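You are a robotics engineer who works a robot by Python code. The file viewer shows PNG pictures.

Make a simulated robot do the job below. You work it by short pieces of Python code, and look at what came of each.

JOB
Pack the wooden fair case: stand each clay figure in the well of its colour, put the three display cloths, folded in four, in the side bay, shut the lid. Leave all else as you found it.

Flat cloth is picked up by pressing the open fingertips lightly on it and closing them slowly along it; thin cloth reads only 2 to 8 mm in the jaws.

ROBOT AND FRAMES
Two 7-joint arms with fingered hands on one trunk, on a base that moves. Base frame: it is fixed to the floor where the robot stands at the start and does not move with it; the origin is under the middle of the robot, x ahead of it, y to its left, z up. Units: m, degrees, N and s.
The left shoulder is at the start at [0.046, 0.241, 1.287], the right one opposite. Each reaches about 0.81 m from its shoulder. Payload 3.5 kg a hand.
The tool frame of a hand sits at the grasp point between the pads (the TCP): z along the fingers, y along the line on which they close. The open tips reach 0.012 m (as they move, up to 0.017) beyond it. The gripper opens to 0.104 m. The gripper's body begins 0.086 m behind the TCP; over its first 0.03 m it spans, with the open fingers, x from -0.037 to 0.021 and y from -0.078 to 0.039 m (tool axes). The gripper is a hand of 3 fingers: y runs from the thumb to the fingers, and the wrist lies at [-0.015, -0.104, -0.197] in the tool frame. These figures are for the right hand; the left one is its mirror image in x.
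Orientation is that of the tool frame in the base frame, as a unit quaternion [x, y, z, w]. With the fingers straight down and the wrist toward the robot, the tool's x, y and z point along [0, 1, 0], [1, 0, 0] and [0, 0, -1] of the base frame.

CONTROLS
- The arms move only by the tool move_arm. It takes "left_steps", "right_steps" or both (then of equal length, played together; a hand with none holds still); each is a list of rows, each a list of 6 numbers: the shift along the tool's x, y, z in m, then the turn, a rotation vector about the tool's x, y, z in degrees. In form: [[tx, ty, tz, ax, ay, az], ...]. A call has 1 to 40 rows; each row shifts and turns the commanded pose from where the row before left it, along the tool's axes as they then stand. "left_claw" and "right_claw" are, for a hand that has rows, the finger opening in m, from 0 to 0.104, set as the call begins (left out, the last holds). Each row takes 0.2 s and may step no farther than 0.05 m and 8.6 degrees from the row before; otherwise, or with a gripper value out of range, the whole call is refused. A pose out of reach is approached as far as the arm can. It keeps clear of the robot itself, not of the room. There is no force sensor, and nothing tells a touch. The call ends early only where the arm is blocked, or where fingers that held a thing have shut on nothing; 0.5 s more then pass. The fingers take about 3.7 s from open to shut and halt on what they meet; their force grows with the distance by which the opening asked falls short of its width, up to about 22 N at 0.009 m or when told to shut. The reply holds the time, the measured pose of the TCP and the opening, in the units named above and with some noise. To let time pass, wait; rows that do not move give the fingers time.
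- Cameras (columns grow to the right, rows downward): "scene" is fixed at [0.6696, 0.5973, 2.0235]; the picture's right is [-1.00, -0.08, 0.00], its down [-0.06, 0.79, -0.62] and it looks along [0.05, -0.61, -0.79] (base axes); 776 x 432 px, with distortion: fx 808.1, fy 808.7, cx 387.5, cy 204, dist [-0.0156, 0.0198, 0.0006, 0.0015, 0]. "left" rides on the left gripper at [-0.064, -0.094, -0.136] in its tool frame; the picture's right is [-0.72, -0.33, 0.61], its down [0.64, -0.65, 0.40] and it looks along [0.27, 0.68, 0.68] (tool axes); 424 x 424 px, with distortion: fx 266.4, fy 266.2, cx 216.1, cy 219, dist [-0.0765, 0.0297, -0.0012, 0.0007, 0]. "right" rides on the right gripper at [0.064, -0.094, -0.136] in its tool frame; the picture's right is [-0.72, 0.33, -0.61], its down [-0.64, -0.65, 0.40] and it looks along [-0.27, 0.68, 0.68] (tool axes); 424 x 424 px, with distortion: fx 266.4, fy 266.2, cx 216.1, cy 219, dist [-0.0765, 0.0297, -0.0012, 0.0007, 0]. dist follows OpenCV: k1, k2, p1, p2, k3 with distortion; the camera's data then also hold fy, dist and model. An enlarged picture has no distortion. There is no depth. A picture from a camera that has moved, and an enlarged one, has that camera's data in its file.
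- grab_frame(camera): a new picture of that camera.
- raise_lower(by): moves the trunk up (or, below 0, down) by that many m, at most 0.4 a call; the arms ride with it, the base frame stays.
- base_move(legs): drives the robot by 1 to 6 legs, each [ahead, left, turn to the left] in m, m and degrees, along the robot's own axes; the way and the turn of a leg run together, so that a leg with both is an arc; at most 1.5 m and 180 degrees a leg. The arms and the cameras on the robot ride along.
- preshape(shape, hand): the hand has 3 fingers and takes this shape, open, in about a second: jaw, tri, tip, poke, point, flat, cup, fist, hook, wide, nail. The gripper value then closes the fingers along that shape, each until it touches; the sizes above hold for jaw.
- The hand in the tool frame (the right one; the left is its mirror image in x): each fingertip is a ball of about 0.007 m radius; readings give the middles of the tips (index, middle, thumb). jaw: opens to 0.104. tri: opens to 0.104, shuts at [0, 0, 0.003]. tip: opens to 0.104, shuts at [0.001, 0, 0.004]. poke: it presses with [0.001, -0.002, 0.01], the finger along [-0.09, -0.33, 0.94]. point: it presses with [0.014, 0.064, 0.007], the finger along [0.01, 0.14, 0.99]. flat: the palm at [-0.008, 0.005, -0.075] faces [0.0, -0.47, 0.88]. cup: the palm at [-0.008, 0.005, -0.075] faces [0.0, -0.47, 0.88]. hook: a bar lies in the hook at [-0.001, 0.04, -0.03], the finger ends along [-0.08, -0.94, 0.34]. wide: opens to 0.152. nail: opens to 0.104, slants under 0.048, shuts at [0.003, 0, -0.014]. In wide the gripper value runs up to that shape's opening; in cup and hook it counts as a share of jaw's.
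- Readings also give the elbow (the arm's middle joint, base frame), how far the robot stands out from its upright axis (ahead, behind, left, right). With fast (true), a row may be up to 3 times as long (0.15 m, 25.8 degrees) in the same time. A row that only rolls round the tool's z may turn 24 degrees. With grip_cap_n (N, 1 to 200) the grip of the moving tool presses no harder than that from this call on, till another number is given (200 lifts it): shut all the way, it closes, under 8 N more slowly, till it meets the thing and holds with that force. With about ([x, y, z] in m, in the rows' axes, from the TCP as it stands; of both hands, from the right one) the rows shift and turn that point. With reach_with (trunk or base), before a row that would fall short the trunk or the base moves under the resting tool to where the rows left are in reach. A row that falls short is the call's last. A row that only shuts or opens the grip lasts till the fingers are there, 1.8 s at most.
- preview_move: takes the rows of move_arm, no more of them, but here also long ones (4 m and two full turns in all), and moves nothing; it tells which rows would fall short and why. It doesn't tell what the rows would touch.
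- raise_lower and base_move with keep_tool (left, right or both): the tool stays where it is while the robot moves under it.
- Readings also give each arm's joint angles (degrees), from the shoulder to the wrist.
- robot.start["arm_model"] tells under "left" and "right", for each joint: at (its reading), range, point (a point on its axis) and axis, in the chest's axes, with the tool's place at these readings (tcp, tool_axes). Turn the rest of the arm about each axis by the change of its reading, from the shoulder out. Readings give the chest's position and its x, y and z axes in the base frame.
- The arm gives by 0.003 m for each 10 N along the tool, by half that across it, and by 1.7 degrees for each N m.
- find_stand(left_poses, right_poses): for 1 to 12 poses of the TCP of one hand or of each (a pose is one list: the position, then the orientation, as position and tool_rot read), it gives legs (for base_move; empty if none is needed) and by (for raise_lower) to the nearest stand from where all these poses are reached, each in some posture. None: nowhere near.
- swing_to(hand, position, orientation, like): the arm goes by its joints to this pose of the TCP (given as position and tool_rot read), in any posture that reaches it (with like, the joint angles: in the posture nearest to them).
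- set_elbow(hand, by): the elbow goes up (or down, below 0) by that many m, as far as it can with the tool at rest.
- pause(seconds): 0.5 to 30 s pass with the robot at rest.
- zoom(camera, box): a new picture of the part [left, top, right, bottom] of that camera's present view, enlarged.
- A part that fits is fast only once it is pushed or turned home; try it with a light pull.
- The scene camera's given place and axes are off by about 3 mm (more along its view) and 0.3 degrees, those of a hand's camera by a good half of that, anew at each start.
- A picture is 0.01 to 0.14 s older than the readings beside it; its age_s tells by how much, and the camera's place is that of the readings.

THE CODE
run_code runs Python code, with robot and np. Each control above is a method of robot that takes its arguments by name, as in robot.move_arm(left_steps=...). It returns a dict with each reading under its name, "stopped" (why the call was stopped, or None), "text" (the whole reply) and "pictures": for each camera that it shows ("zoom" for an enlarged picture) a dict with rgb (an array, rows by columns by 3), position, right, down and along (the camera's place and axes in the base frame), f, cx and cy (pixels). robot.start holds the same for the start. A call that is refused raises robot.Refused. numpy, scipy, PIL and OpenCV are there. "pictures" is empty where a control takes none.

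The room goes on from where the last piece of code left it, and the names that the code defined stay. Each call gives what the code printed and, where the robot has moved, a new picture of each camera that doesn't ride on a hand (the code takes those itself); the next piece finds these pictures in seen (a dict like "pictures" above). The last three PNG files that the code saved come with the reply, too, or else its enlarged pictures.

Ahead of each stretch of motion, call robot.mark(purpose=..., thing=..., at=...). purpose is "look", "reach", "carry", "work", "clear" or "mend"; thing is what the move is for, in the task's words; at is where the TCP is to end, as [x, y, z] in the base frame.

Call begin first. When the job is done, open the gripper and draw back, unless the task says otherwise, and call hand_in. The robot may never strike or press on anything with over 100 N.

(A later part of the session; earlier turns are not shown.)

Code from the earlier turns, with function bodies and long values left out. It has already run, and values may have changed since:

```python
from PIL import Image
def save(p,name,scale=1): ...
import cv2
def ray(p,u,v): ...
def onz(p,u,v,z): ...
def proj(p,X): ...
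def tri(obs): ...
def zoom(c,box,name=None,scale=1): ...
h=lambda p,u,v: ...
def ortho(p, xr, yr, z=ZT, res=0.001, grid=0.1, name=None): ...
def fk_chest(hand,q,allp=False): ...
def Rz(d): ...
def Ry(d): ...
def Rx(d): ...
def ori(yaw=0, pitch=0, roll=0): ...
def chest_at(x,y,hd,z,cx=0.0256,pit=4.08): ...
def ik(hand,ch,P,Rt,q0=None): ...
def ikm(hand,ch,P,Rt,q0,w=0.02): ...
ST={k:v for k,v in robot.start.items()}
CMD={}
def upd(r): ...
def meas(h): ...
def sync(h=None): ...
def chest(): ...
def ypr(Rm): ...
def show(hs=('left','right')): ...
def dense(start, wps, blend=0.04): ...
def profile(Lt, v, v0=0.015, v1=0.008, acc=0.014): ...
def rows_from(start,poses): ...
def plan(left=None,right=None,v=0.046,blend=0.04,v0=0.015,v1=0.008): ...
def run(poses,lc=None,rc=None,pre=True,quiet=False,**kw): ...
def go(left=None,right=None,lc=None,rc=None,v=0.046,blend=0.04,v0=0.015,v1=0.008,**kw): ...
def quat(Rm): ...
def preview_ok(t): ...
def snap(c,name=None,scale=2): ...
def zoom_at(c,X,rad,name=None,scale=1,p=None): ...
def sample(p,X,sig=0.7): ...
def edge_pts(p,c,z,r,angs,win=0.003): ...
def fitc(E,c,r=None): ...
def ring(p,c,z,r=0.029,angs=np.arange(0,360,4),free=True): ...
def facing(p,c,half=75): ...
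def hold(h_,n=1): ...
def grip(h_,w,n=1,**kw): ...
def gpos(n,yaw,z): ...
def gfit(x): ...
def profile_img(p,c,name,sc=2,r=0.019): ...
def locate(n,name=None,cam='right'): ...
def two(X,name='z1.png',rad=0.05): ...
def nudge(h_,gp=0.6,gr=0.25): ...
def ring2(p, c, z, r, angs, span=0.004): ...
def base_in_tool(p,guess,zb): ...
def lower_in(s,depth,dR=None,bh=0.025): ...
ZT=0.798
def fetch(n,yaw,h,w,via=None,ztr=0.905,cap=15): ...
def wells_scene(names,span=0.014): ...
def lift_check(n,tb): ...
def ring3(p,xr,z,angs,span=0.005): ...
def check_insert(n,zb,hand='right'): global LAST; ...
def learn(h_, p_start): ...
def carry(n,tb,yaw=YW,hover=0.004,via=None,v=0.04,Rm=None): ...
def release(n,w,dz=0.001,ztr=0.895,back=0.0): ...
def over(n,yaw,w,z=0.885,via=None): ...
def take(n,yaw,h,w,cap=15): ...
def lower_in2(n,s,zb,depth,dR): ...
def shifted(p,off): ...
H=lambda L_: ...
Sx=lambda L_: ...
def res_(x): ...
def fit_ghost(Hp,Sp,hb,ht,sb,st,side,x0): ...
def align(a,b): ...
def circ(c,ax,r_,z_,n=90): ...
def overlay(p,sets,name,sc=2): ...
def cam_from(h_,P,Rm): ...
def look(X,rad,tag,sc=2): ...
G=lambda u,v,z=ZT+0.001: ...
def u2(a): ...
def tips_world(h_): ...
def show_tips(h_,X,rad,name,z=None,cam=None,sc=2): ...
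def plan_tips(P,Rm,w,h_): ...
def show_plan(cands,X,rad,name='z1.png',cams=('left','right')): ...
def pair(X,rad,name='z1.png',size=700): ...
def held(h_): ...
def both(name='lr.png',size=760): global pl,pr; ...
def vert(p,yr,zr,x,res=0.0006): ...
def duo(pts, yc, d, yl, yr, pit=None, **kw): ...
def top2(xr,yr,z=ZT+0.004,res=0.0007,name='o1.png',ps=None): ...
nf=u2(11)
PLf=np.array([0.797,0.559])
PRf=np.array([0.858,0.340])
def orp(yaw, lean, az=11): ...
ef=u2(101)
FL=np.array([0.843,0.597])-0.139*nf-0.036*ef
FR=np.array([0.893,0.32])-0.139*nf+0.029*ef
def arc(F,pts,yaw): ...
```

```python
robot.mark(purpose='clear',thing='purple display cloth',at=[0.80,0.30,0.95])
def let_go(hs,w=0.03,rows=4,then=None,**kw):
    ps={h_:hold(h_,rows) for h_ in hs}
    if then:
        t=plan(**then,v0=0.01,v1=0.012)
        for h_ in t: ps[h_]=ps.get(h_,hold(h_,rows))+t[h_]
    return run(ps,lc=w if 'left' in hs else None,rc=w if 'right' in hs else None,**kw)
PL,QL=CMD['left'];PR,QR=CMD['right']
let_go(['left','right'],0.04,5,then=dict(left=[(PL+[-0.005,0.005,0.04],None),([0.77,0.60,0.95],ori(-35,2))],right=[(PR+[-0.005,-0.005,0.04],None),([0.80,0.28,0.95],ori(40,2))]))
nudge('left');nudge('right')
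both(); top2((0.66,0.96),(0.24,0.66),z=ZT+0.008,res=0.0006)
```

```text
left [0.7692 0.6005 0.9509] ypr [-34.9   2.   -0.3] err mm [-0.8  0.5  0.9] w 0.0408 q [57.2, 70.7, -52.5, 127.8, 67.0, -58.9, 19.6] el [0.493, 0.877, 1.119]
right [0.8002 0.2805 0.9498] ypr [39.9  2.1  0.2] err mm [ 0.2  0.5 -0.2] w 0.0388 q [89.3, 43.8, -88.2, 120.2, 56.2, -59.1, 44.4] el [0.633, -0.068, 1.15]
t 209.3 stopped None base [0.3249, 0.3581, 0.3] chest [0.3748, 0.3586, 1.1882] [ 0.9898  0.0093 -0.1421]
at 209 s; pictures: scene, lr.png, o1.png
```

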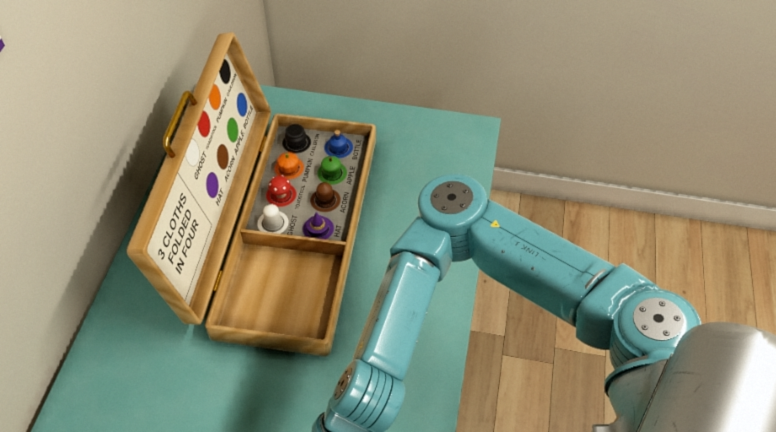

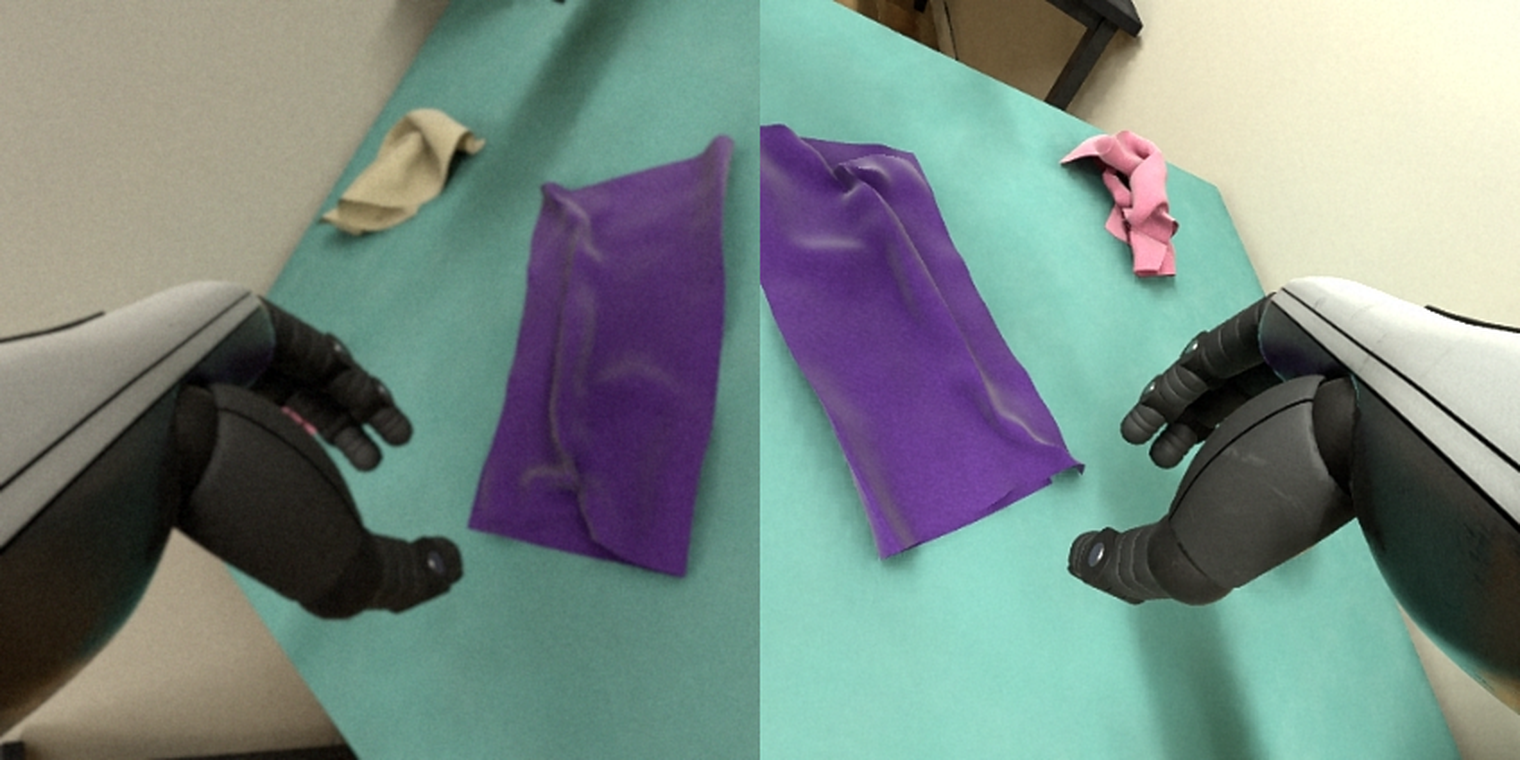

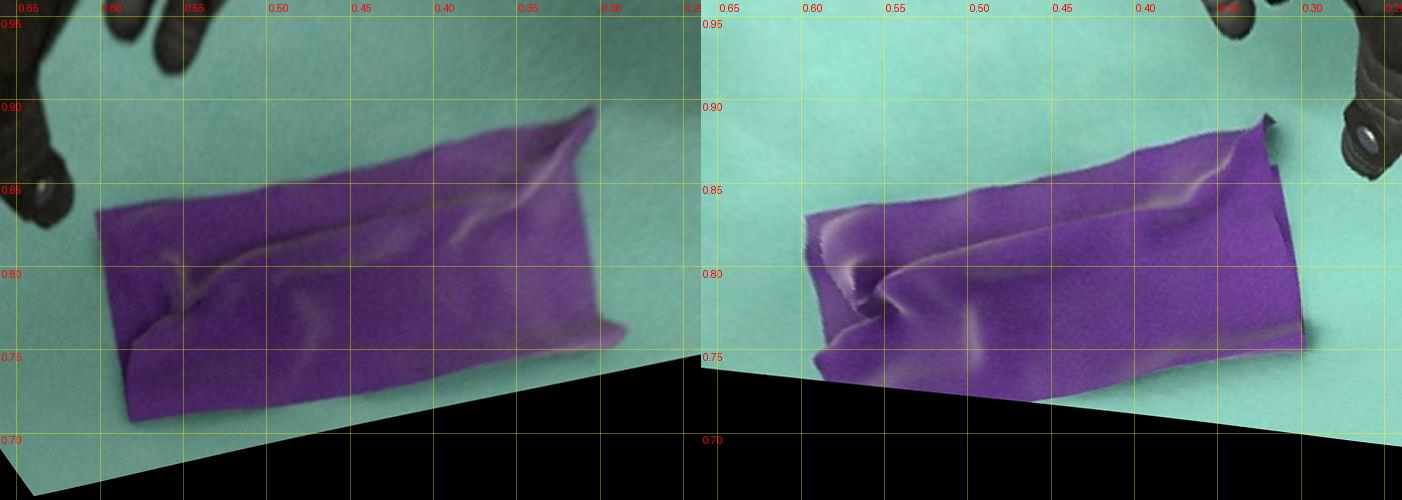

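```python
def enh(rgb):
    lab=cv2.cvtColor(rgb,cv2.COLOR_RGB2LAB); lab[...,0]=cv2.createCLAHE(3.0,(3,3)).apply(lab[...,0]); return cv2.cvtColor(lab,cv2.COLOR_LAB2RGB)
def pair(X,rad,name='z1.png',size=700,e=True):
    global ZP
    ZP=[zoom_at(c,X,rad) for c in('left','right')]
    Image.fromarray(np.hstack([enh(p['rgb']) if e else p['rgb'] for p in ZP])).resize((2*size,size),Image.LANCZOS).save(name)
pair([0.80,0.545,0.805],0.07)
```

```text
at 209 s; pictures: z1.png
```

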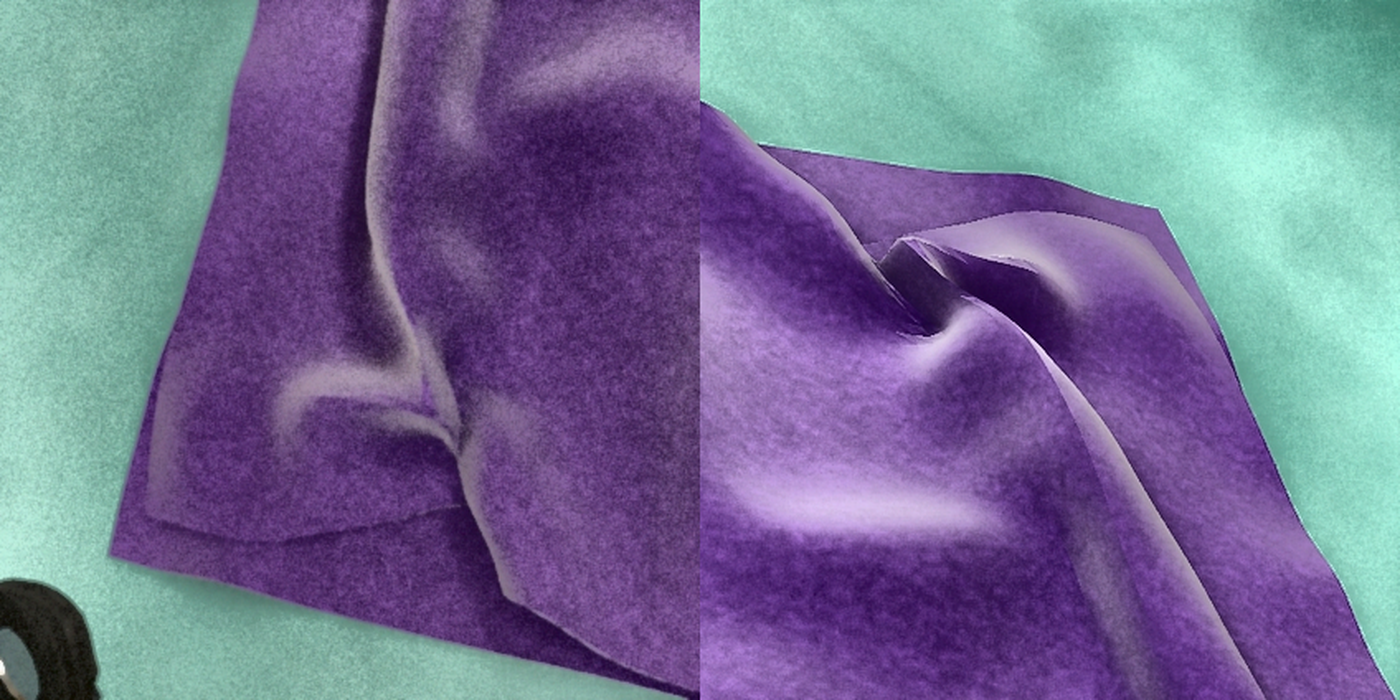

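```python
gM=np.array([0.7955,0.4515])
robot.mark(purpose='reach',thing='purple display cloth',at=[*gM,0.815])
p0=CMD['right'][0]
go(right=[(np.r_[gM-[0,0.03],0.89],ori(92,2)),(np.r_[gM,0.845],ori(101,2))],left=[([0.74,0.64,0.93],ori(-40,2))],rc=0.062,v1=0.012); nudge('right',0.8,0.1)
go(right=[(np.r_[gM,0.8125],ori(101,2))],v=0.014,v1=0.004); print(ST['right_fingertips'])
run({'right':hold('right',1)},rc=0.0,grip_cap_n=22,pre=False)
if ST['right_gripper_width']>0.012: run({'right':hold('right',1)},rc=0.0,pre=False)
print(ST['right_fingertips'],held('right'))
pair(np.r_[gM,0.82],0.09,e=False)
```

```text
left [0.7404 0.6402 0.9305] ypr [-39.9   1.9   0.1] err mm [0.4 0.2 0.5] w 0.0408 q [51.3, 82.3, -53.3, 128.4, 75.8, -46.9, 5.6] el [0.446, 0.896, 1.15]
right [0.7956 0.4511 0.8444] ypr [101.1   2.2   0. ] err mm [ 0.1 -0.4 -0.6] w 0.0634 q [78.4, 7.2, -87.8, 68.7, 100.7, -53.6, -49.6] el [0.682, 0.112, 1.082]
t 212.0 stopped None base [0.3249, 0.3581, 0.3] chest [0.3751, 0.3586, 1.187] [ 0.9897  0.0093 -0.1431]
right [0.7957 0.4517 0.8141] ypr [101.    2.1  -0.1] err mm [0.2 0.2 1.6] w 0.0634 q [74.9, 5.6, -87.8, 64.5, 99.9, -52.4, -53.3] el [0.676, 0.12, 1.065]
t 213.2 stopped None base [0.3249, 0.3581, 0.3] chest [0.3747, 0.3586, 1.1871] [ 0.9897  0.0093 -0.1426]
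[[0.006, 0.0374, 0.0043], [-0.0112, 0.037, 0.0035], [0.0005, -0.0397, 0.0036]]
right [0.7959 0.4515 0.8136] ypr [101.    2.   -0.1] err mm [0.4 0.  1.1] w 0.0 q [75.0, 5.6, -87.9, 64.5, 99.8, -52.4, -53.2] el [0.676, 0.12, 1.066]
t 216.2 stopped None base [0.3249, 0.3581, 0.3] chest [0.3749, 0.3586, 1.187] [ 0.9897  0.0093 -0.1429]
[[0.0079, -0.001, 0.0028], [-0.0112, -0.0008, 0.0042], [-0.0016, -0.0109, 0.0037]] 10.0
at 216 s; pictures: scene, z1.png
```

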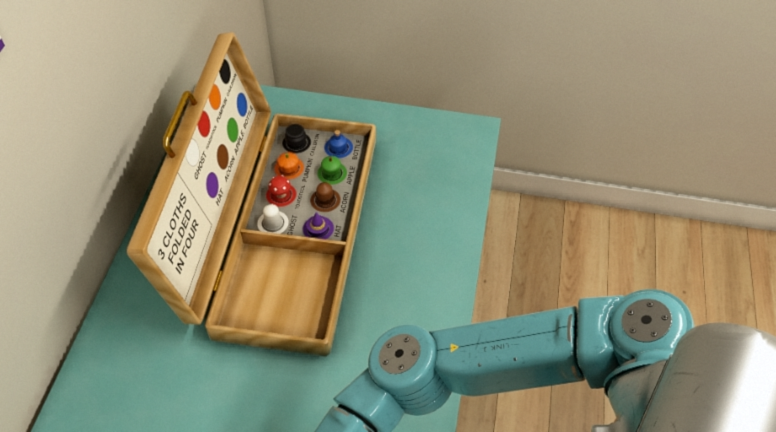

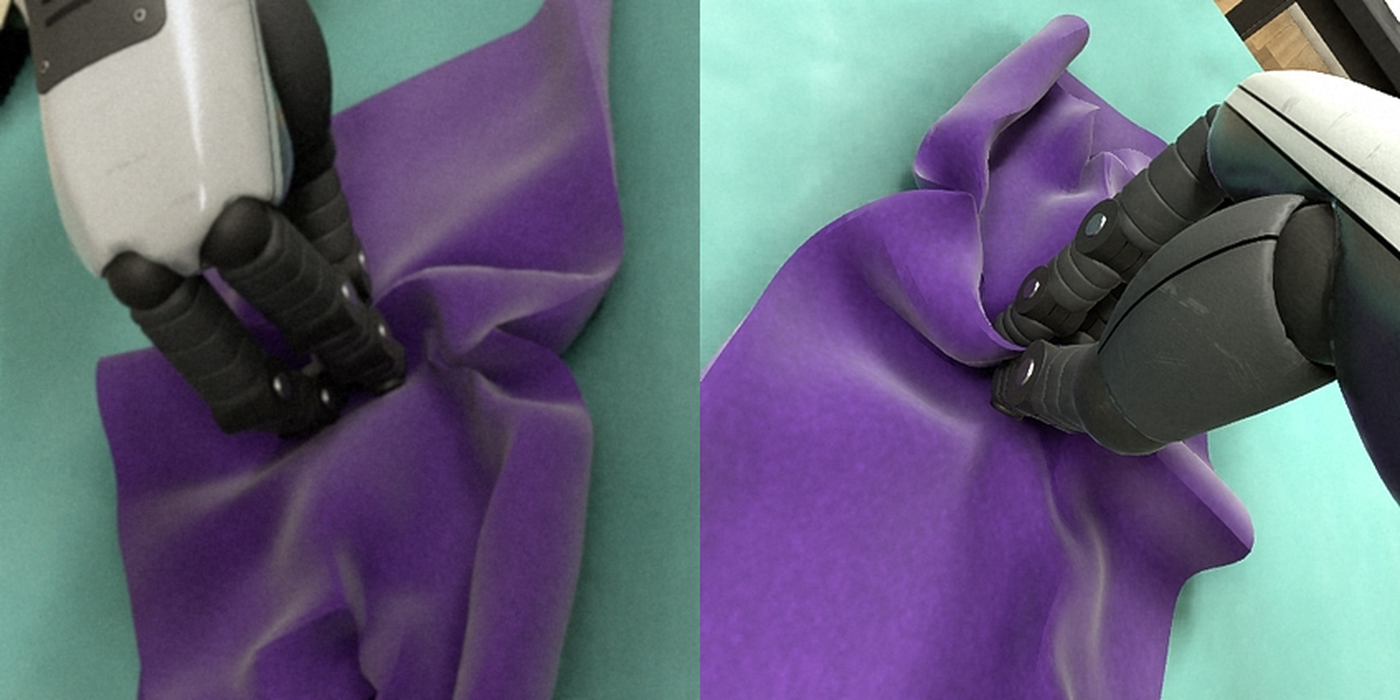

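```python
robot.mark(purpose='work',thing='purple display cloth',at=[*gM,0.98])
go(right=[(np.r_[gM,0.87],None)],v=0.012,v0=0.005); print(held('right'))
pair(np.r_[gM,0.835],0.12,e=False)
```

```text
right [0.7959 0.4515 0.8703] ypr [101.    2.1  -0.1] err mm [0.4 0.  0.3] w 0.0 q [80.9, 7.9, -87.3, 71.1, 101.1, -55.0, -46.8] el [0.686, 0.108, 1.097]
t 218.1 stopped None base [0.3249, 0.3581, 0.3] chest [0.3747, 0.3587, 1.1883] [ 0.9898  0.0093 -0.1419]
11.2
at 218 s; pictures: scene, z1.png
```

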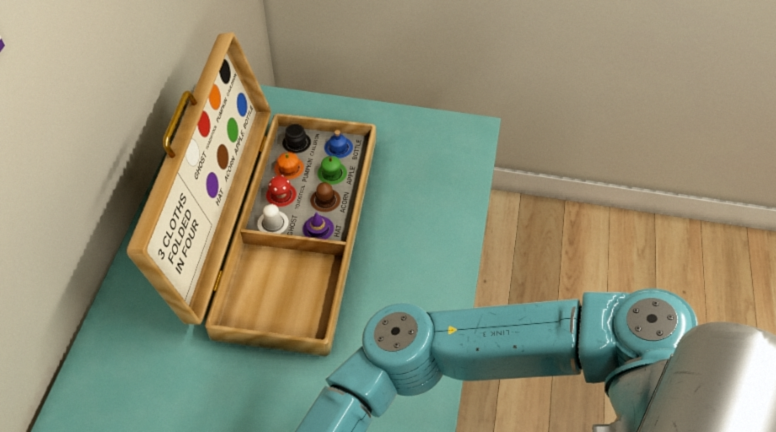

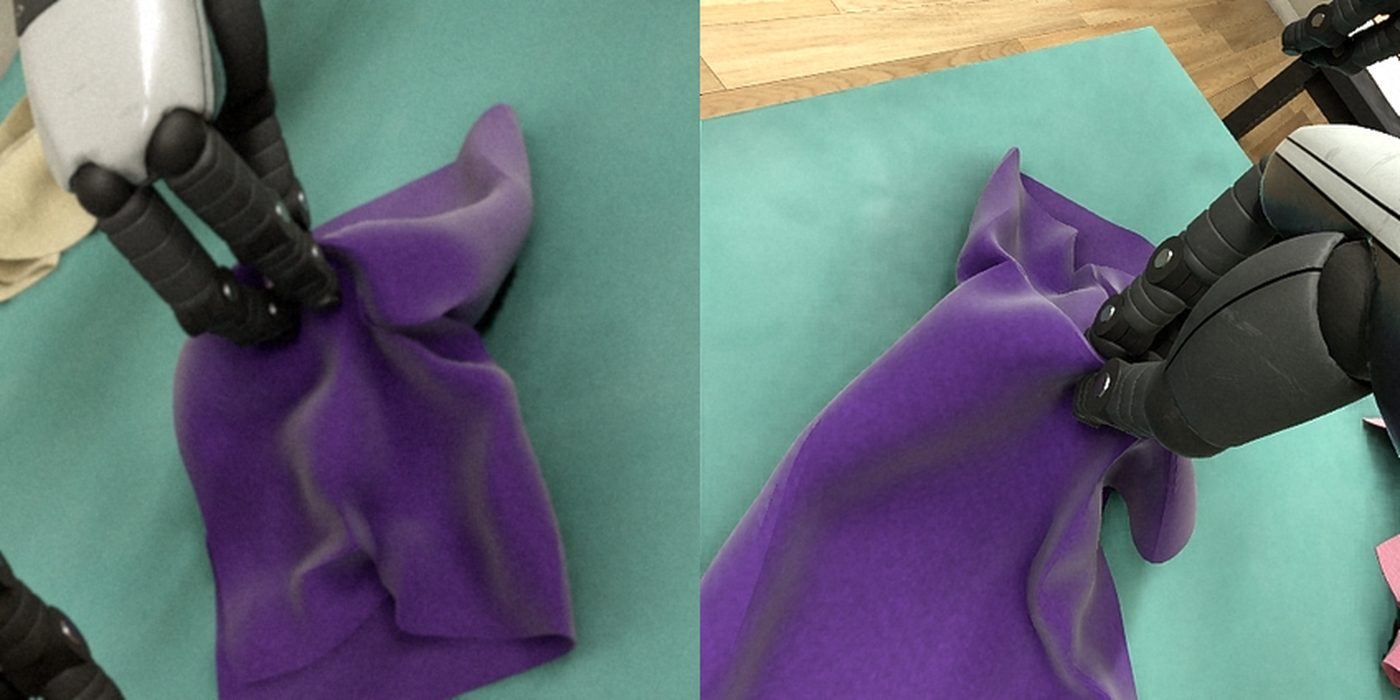

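```python
go(right=[(np.r_[gM,0.985],None)],v=0.02,v0=0.008); print(held('right'))
pair(np.r_[gM,0.90],0.13,e=False)
```

```text
right [0.7955 0.4512 0.9848] ypr [101.    2.   -0.1] err mm [ 0.  -0.3 -0.2] w 0.0 q [92.0, 9.4, -82.0, 77.0, 105.4, -63.3, -38.3] el [0.698, 0.1, 1.156]
t 219.8 stopped None base [0.3249, 0.3581, 0.3] chest [0.3749, 0.3587, 1.1877] [ 0.9897  0.0093 -0.1425]
11.2
at 220 s; pictures: scene, z1.png
```

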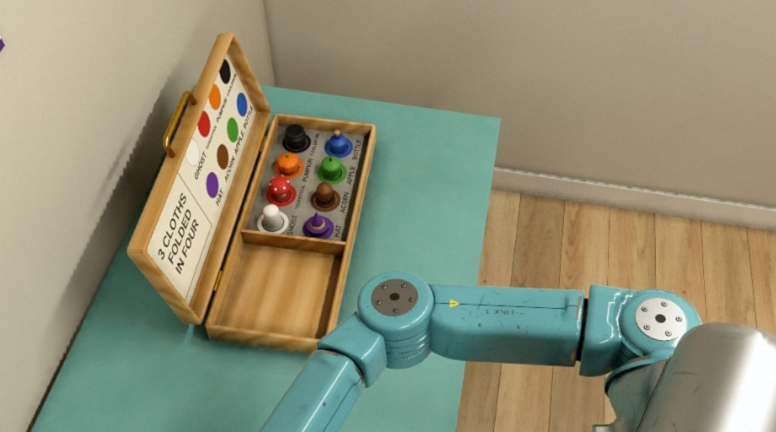

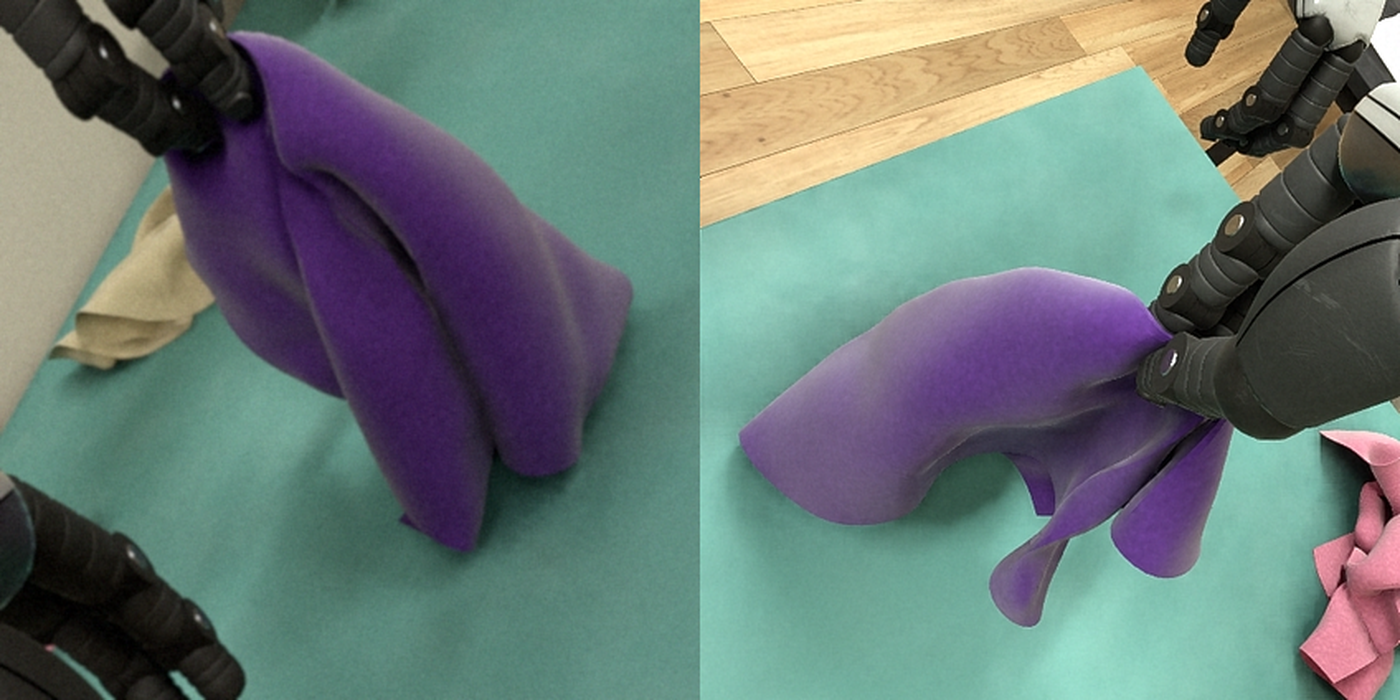

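```python
robot.mark(purpose='mend',thing='purple display cloth',at=[0.77,0.42,0.822])
go(right=[([0.86,0.43,0.99],ori(55,2)),([0.95,0.42,0.985],ori(10,5))],left=[([0.76,0.66,0.97],ori(-40,2))],v=0.035); print(held('right'))
pair([0.95,0.42,0.91],0.13,'z2.png',e=False)
go(right=[([0.93,0.42,0.955],None),([0.86,0.42,0.885],None),([0.80,0.42,0.84],None),([0.765,0.42,0.828],None)],v=0.025,v0=0.012); print(held('right'))
pair([0.83,0.42,0.81],0.12,e=False)
```

```text
left [0.7605 0.6601 0.9696] ypr [-39.9   2.1   0.2] err mm [ 0.5  0.1 -0.4] w 0.0408 q [56.0, 81.8, -49.4, 123.3, 85.6, -52.9, -1.4] el [0.45, 0.895, 1.156]
right [0.9511 0.42   0.9853] ypr [10.   5.3 -0.1] err mm [1.1 0.  0.3] w 0.0 q [101.5, 1.8, -98.1, 68.7, 57.0, -63.6, 68.5] el [0.699, 0.14, 1.199]
t 224.5 stopped None base [0.3249, 0.3581, 0.3] chest [0.3746, 0.3586, 1.1884] [ 0.9899  0.0093 -0.1418]
9.2
right [0.7651 0.4198 0.8278] ypr [10.2  5.   0.1] err mm [ 0.1 -0.2 -0.2] w 0.0 q [86.7, 4.3, -112.3, 103.9, 29.7, -79.3, 106.8] el [0.691, 0.125, 1.114]
t 227.8 stopped None base [0.3249, 0.3581, 0.3] chest [0.3748, 0.3587, 1.1881] [ 0.9898  0.0093 -0.1421]
9.2
at 228 s; pictures: scene, z2.png, z1.png
```

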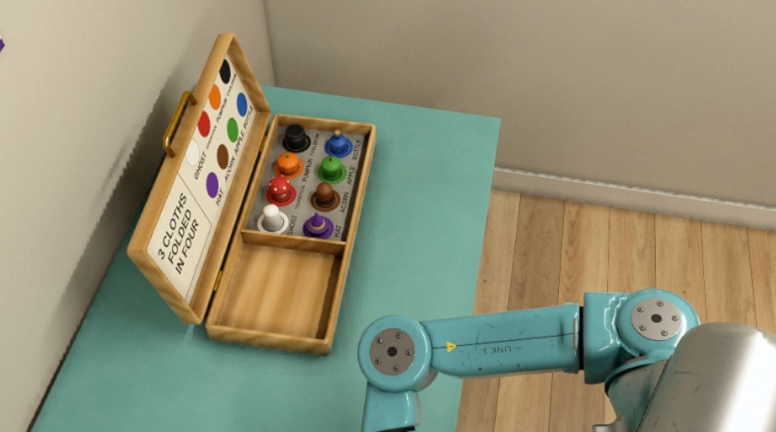

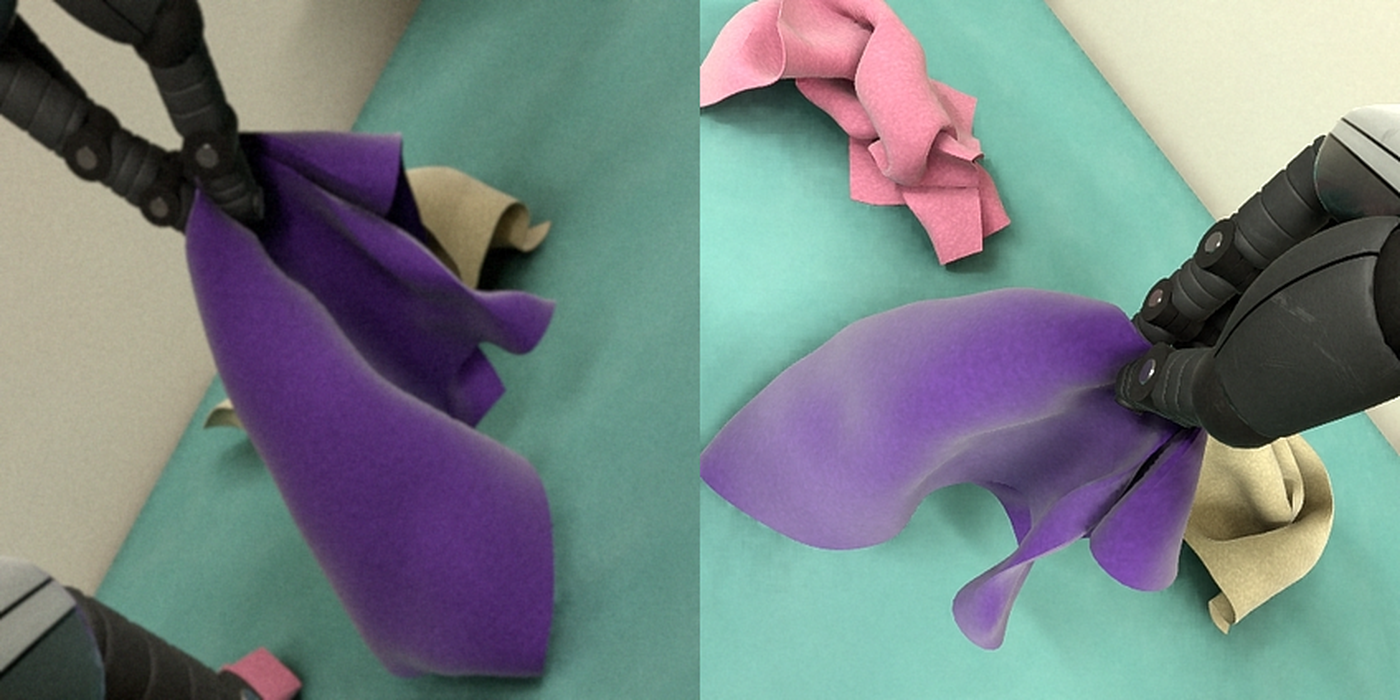

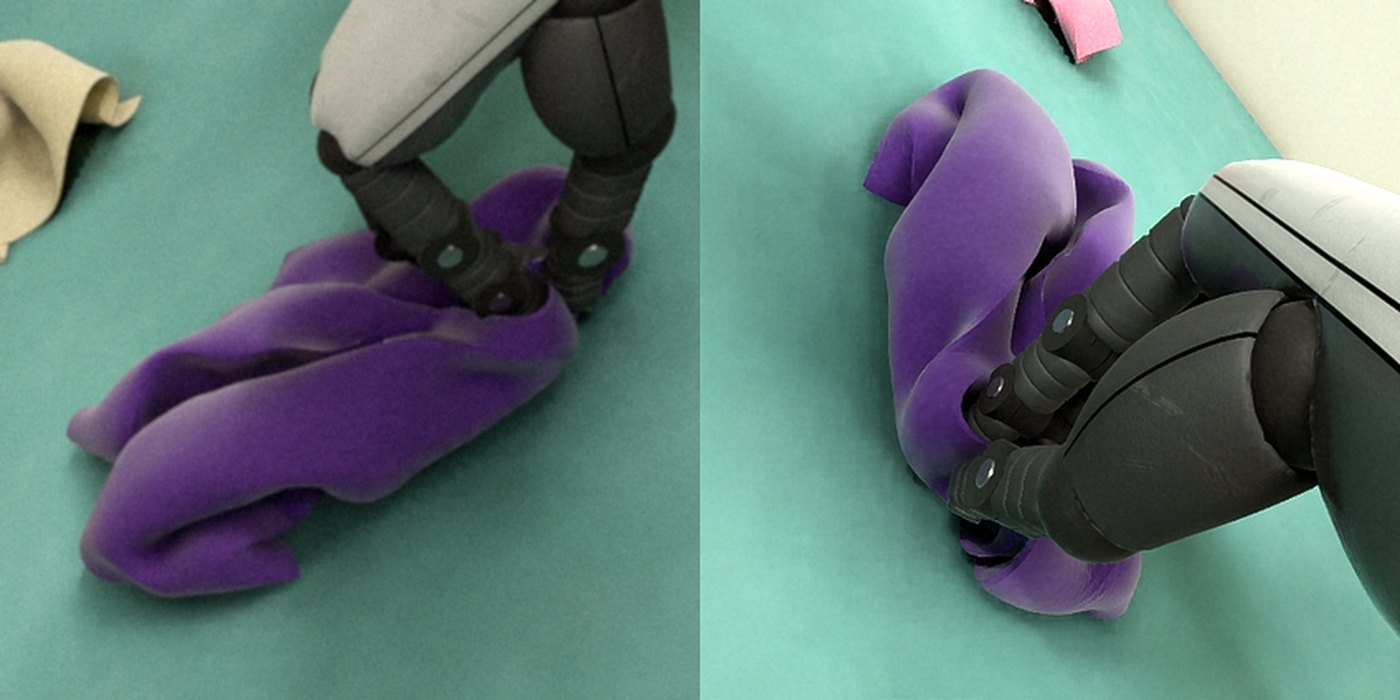

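```python
PR,QR=CMD['right']
let_go(['right'],0.04,4,then=dict(right=[(PR+[-0.005,0,0.05],None),([0.80,0.30,0.92],ori(38,2))])); nudge('right')
pair([0.84,0.43,0.815],0.12,size=760,e=False)
top2((0.70,1.0),(0.30,0.58),z=ZT+0.012,res=0.0004,ps=ZP)
```

```text
right [0.8003 0.2995 0.9194] ypr [38.2  2.4  0. ] err mm [ 0.3 -0.5 -0.6] w 0.0407 q [106.0, 36.3, -113.9, 118.5, 48.7, -46.1, 64.7] el [0.656, -0.037, 1.208]
t 232.0 stopped None base [0.3249, 0.3581, 0.3] chest [0.3749, 0.3586, 1.1876] [ 0.9897  0.0093 -0.1425]
at 232 s; pictures: scene, z1.png, o1.png
```

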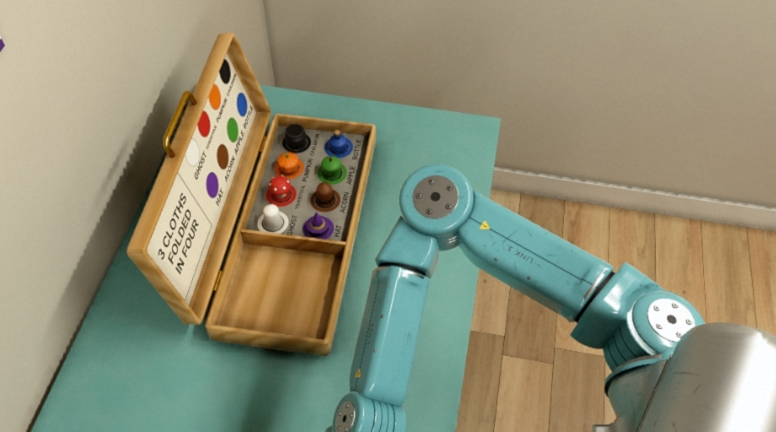

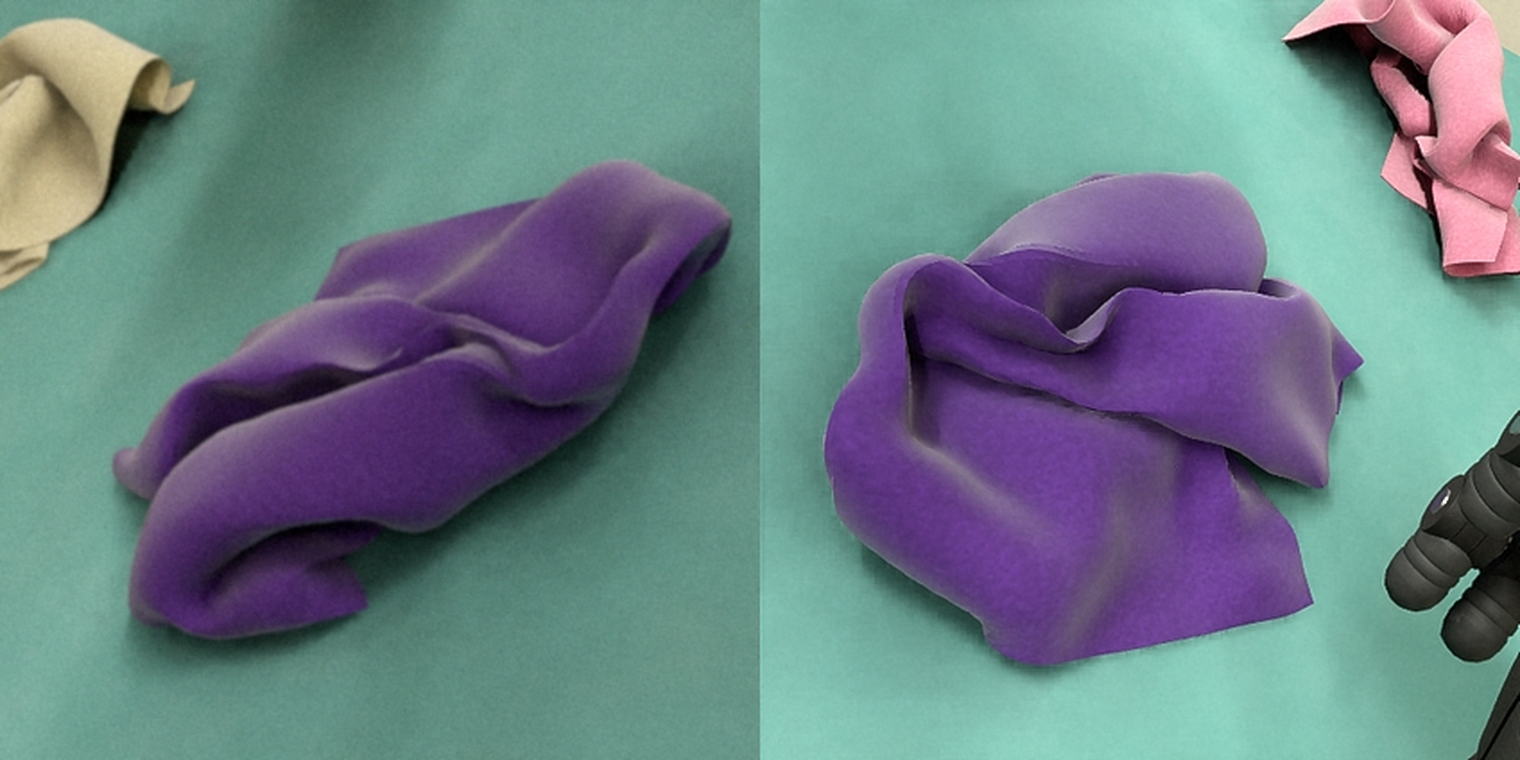

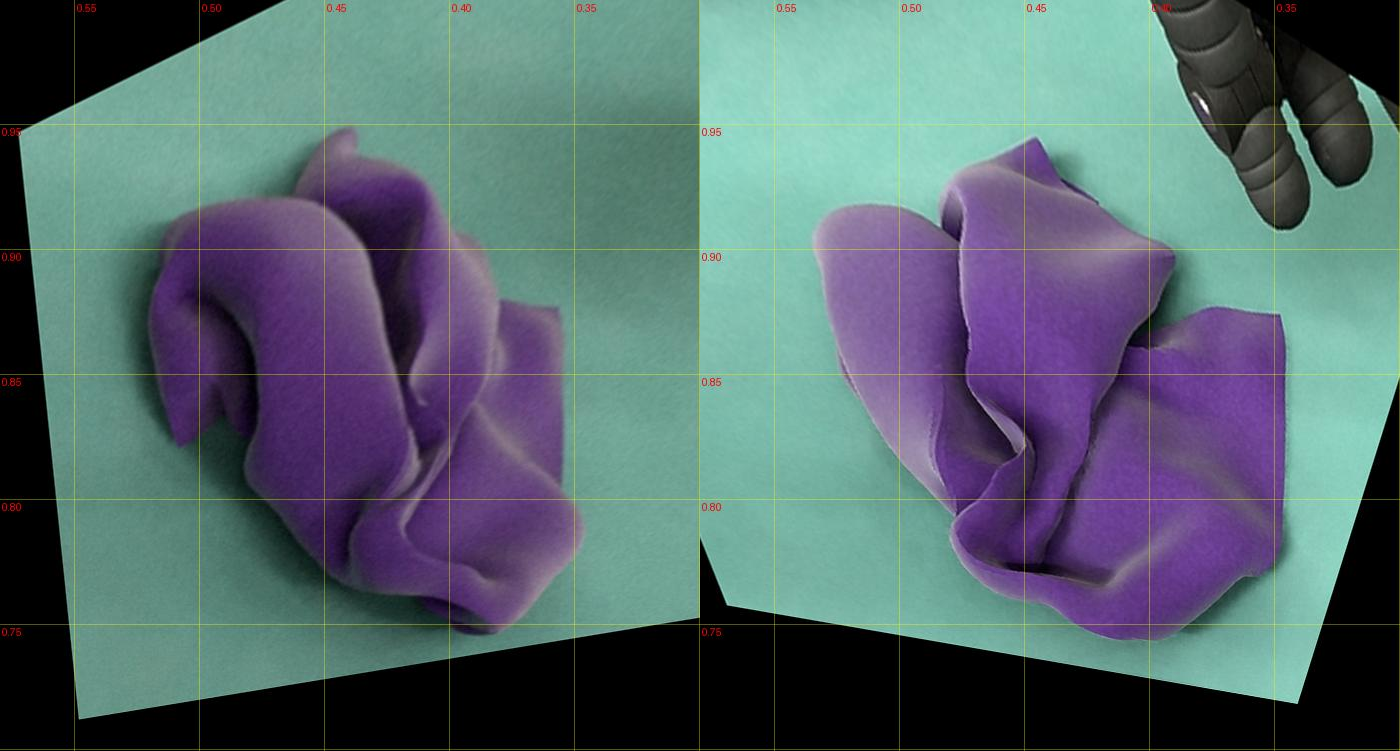

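```python
K=onz(ZP[1],(1311-760)/760*424,603/760*424,ZT+0.003)[:2]; print(K)
gK=K+0.040*u2(137)
def pinch(h_,xy,yaw,w,zpress=0.8118,lift=0.022,hover=0.845,via=None,other=None,pit=2,show_=True):
    kw={('lc' if h_=='left' else 'rc'):w}
    mv={h_:(via or [])+[(np.r_[xy,hover],ori(yaw,pit))]}
    if other: mv.update(other)
    go(**mv,**kw,v1=0.012,quiet=True); nudge(h_,0.8,0.1)
    go(**{h_:[(np.r_[xy,zpress],ori(yaw,pit))]},v=0.014,v1=0.004)
    grip(h_,0.0,grip_cap_n=22,quiet=True)
    if ST[h_+'_gripper_width']>0.012: grip(h_,0.0,quiet=True)
    print('closed',held(h_))
    if lift:
        go(**{h_:[(np.r_[xy,zpress+lift],None)]},v=0.007,v0=0.004,quiet=True); print('lifted',held(h_),ST[h_+'_fingertips'])
robot.mark(purpose='mend',thing='purple display cloth',at=[*gK,0.812])
pinch('right',gK,47,0.044,via=[(np.r_[gK+[-0.01,-0.02],0.875],ori(45,2))])
pair(np.r_[gK,0.825],0.07,size=600,e=False)
```

```text
[0.8807 0.3503]
right [0.8521 0.3775 0.8132] ypr [46.9  2.  -0.2] err mm [ 0.7 -0.1  1.4] w 0.044 q [93.2, 16.1, -117.8, 87.2, 50.4, -29.8, 53.4] el [0.692, 0.062, 1.145]
t 234.7 stopped None base [0.3249, 0.3581, 0.3] chest [0.3748, 0.3586, 1.187] [ 0.9897  0.0092 -0.1428]
closed 1.0
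lifted 3.2 [[0.0062, 0.0053, 0.0049], [-0.0107, 0.0, 0.0023], [0.0001, -0.0006, 0.0022]]
at 240 s; pictures: scene, z1.png
```

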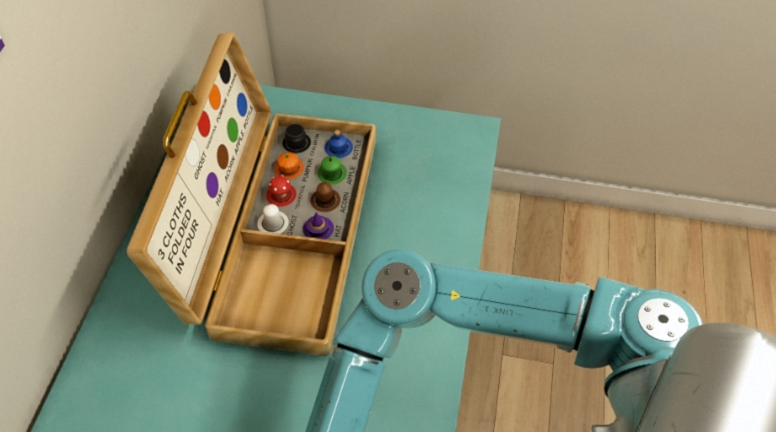

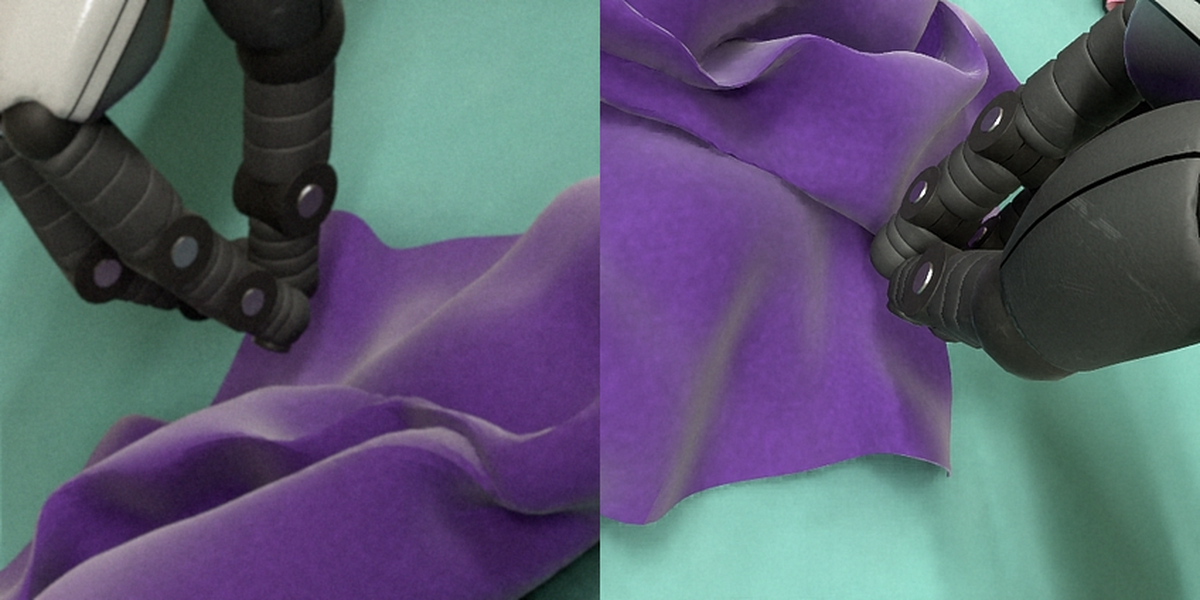

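```python
pair([0.83,0.41,0.815],0.10,size=700,e=False)
top2((0.72,0.96),(0.30,0.54),z=ZT+0.012,res=0.0004,ps=ZP)
```

```text
at 240 s; pictures: z1.png, o1.png
```

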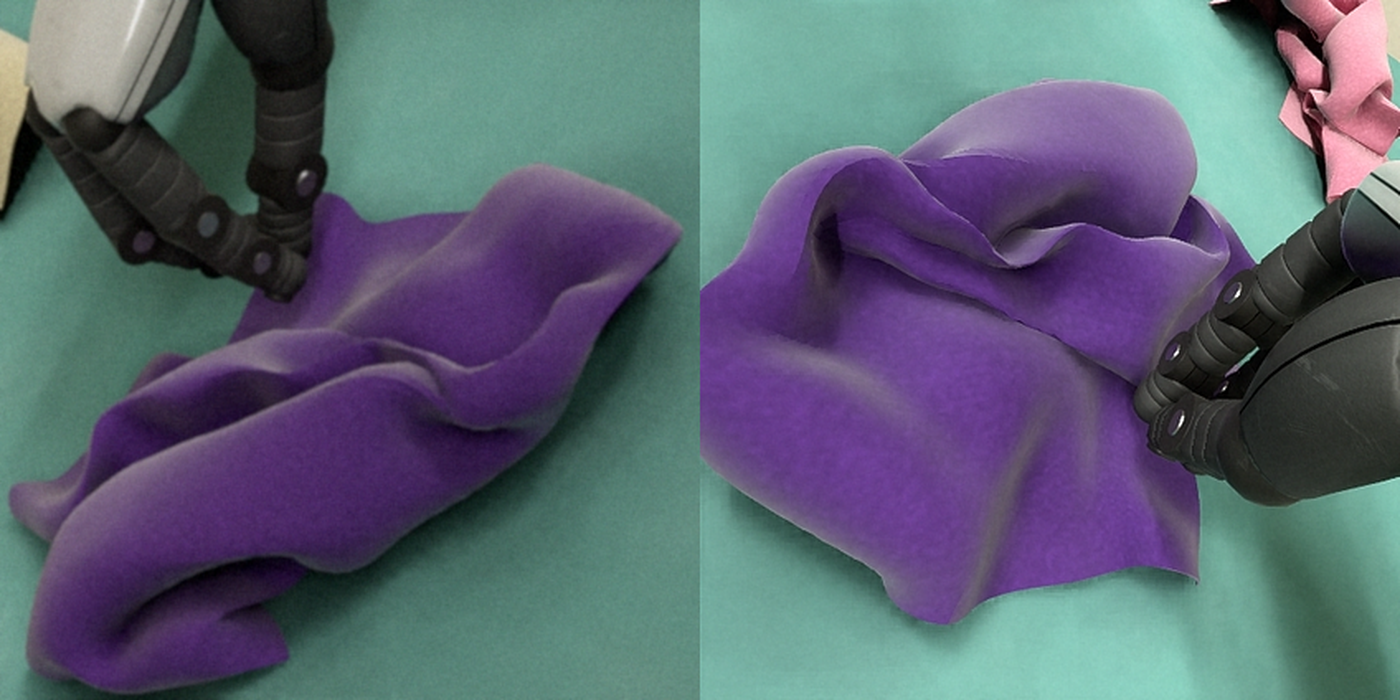

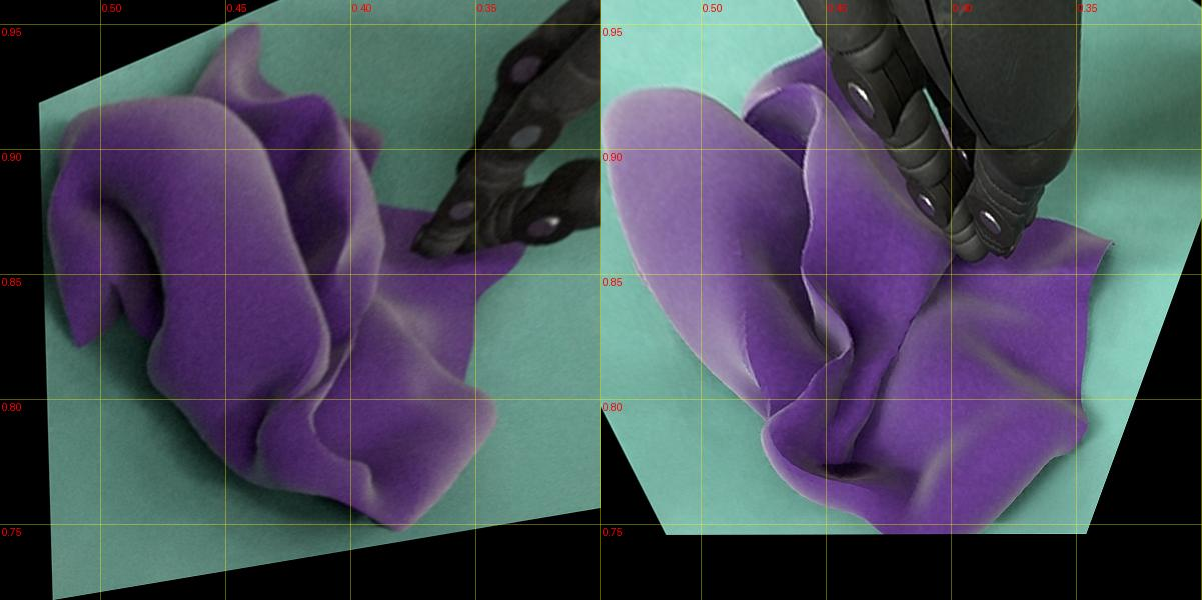

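```python
gK=np.array([0.812,0.374])
robot.mark(purpose='mend',thing='purple display cloth',at=[*gK,0.812])
pinch('right',gK,-20,0.05,hover=0.85,via=[([0.84,0.365,0.86],ori(20,2))],pit=3)
pair(np.r_[gK,0.825],0.07,size=600,e=False)
```

```text
right [0.8121 0.3751 0.8149] ypr [-19.8   2.6   0.1] err mm [0.1 1.1 3.1] w 0.0504 q [82.0, 3.0, -106.1, 90.3, 37.0, -90.9, 117.5] el [0.685, 0.133, 1.093]
t 244.3 stopped None base [0.3249, 0.3581, 0.3] chest [0.3743, 0.3586, 1.1877] [ 0.9898  0.0093 -0.142 ]
closed 12.8
lifted 11.8 [[0.0061, 0.0004, 0.0043], [-0.0098, 0.0004, 0.0051], [-0.0011, -0.0114, 0.0041]]
at 248 s; pictures: scene, z1.png
```

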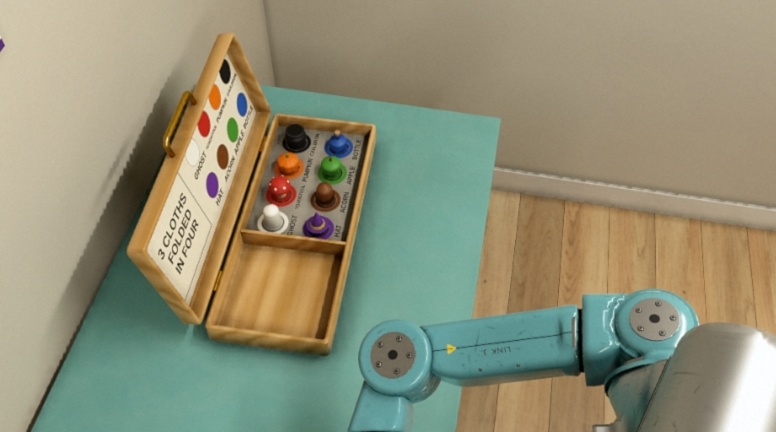

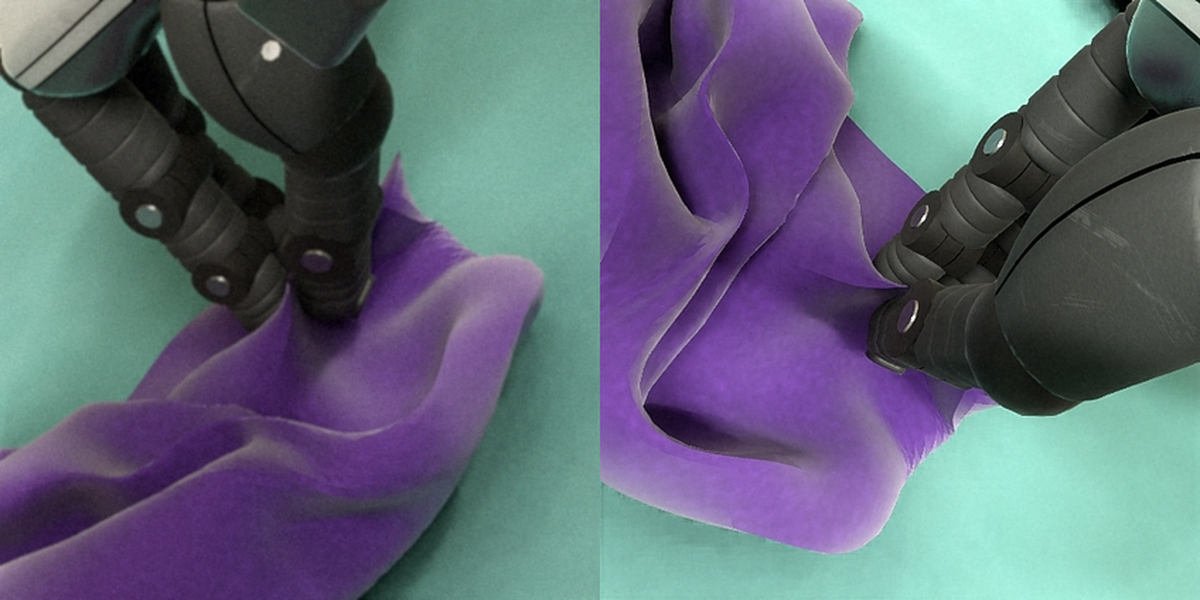

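```python
robot.mark(purpose='work',thing='purple display cloth',at=[0.87,0.37,1.19])
go(right=[([0.83,0.385,0.95],ori(0,5)),([0.87,0.37,1.19],ori(30,22))],left=[([0.78,0.62,0.98],ori(-45,25))],v=0.035,v0=0.01); print(held('right'))
pair([0.87,0.37,1.0],0.2,size=760,e=False)
```

```text
left [0.7805 0.6199 0.9793] ypr [-45.   25.   -0.2] err mm [ 0.5 -0.1 -0.7] w 0.0408 q [47.0, 86.3, -52.1, 124.1, 100.9, -20.2, -23.3] el [0.43, 0.899, 1.163]
right [0.8697 0.3709 1.1905] ypr [29.9 22.1 -0.2] err mm [-0.3  0.9  0.5] w 0.0 q [116.5, 27.5, -83.2, 106.0, 61.6, -64.2, 59.2] el [0.663, 0.007, 1.277]
t 251.5 stopped None base [0.3249, 0.3581, 0.3] chest [0.3747, 0.3587, 1.1882] [ 0.9898  0.0093 -0.1421]
10.4
at 252 s; pictures: scene, z1.png
```

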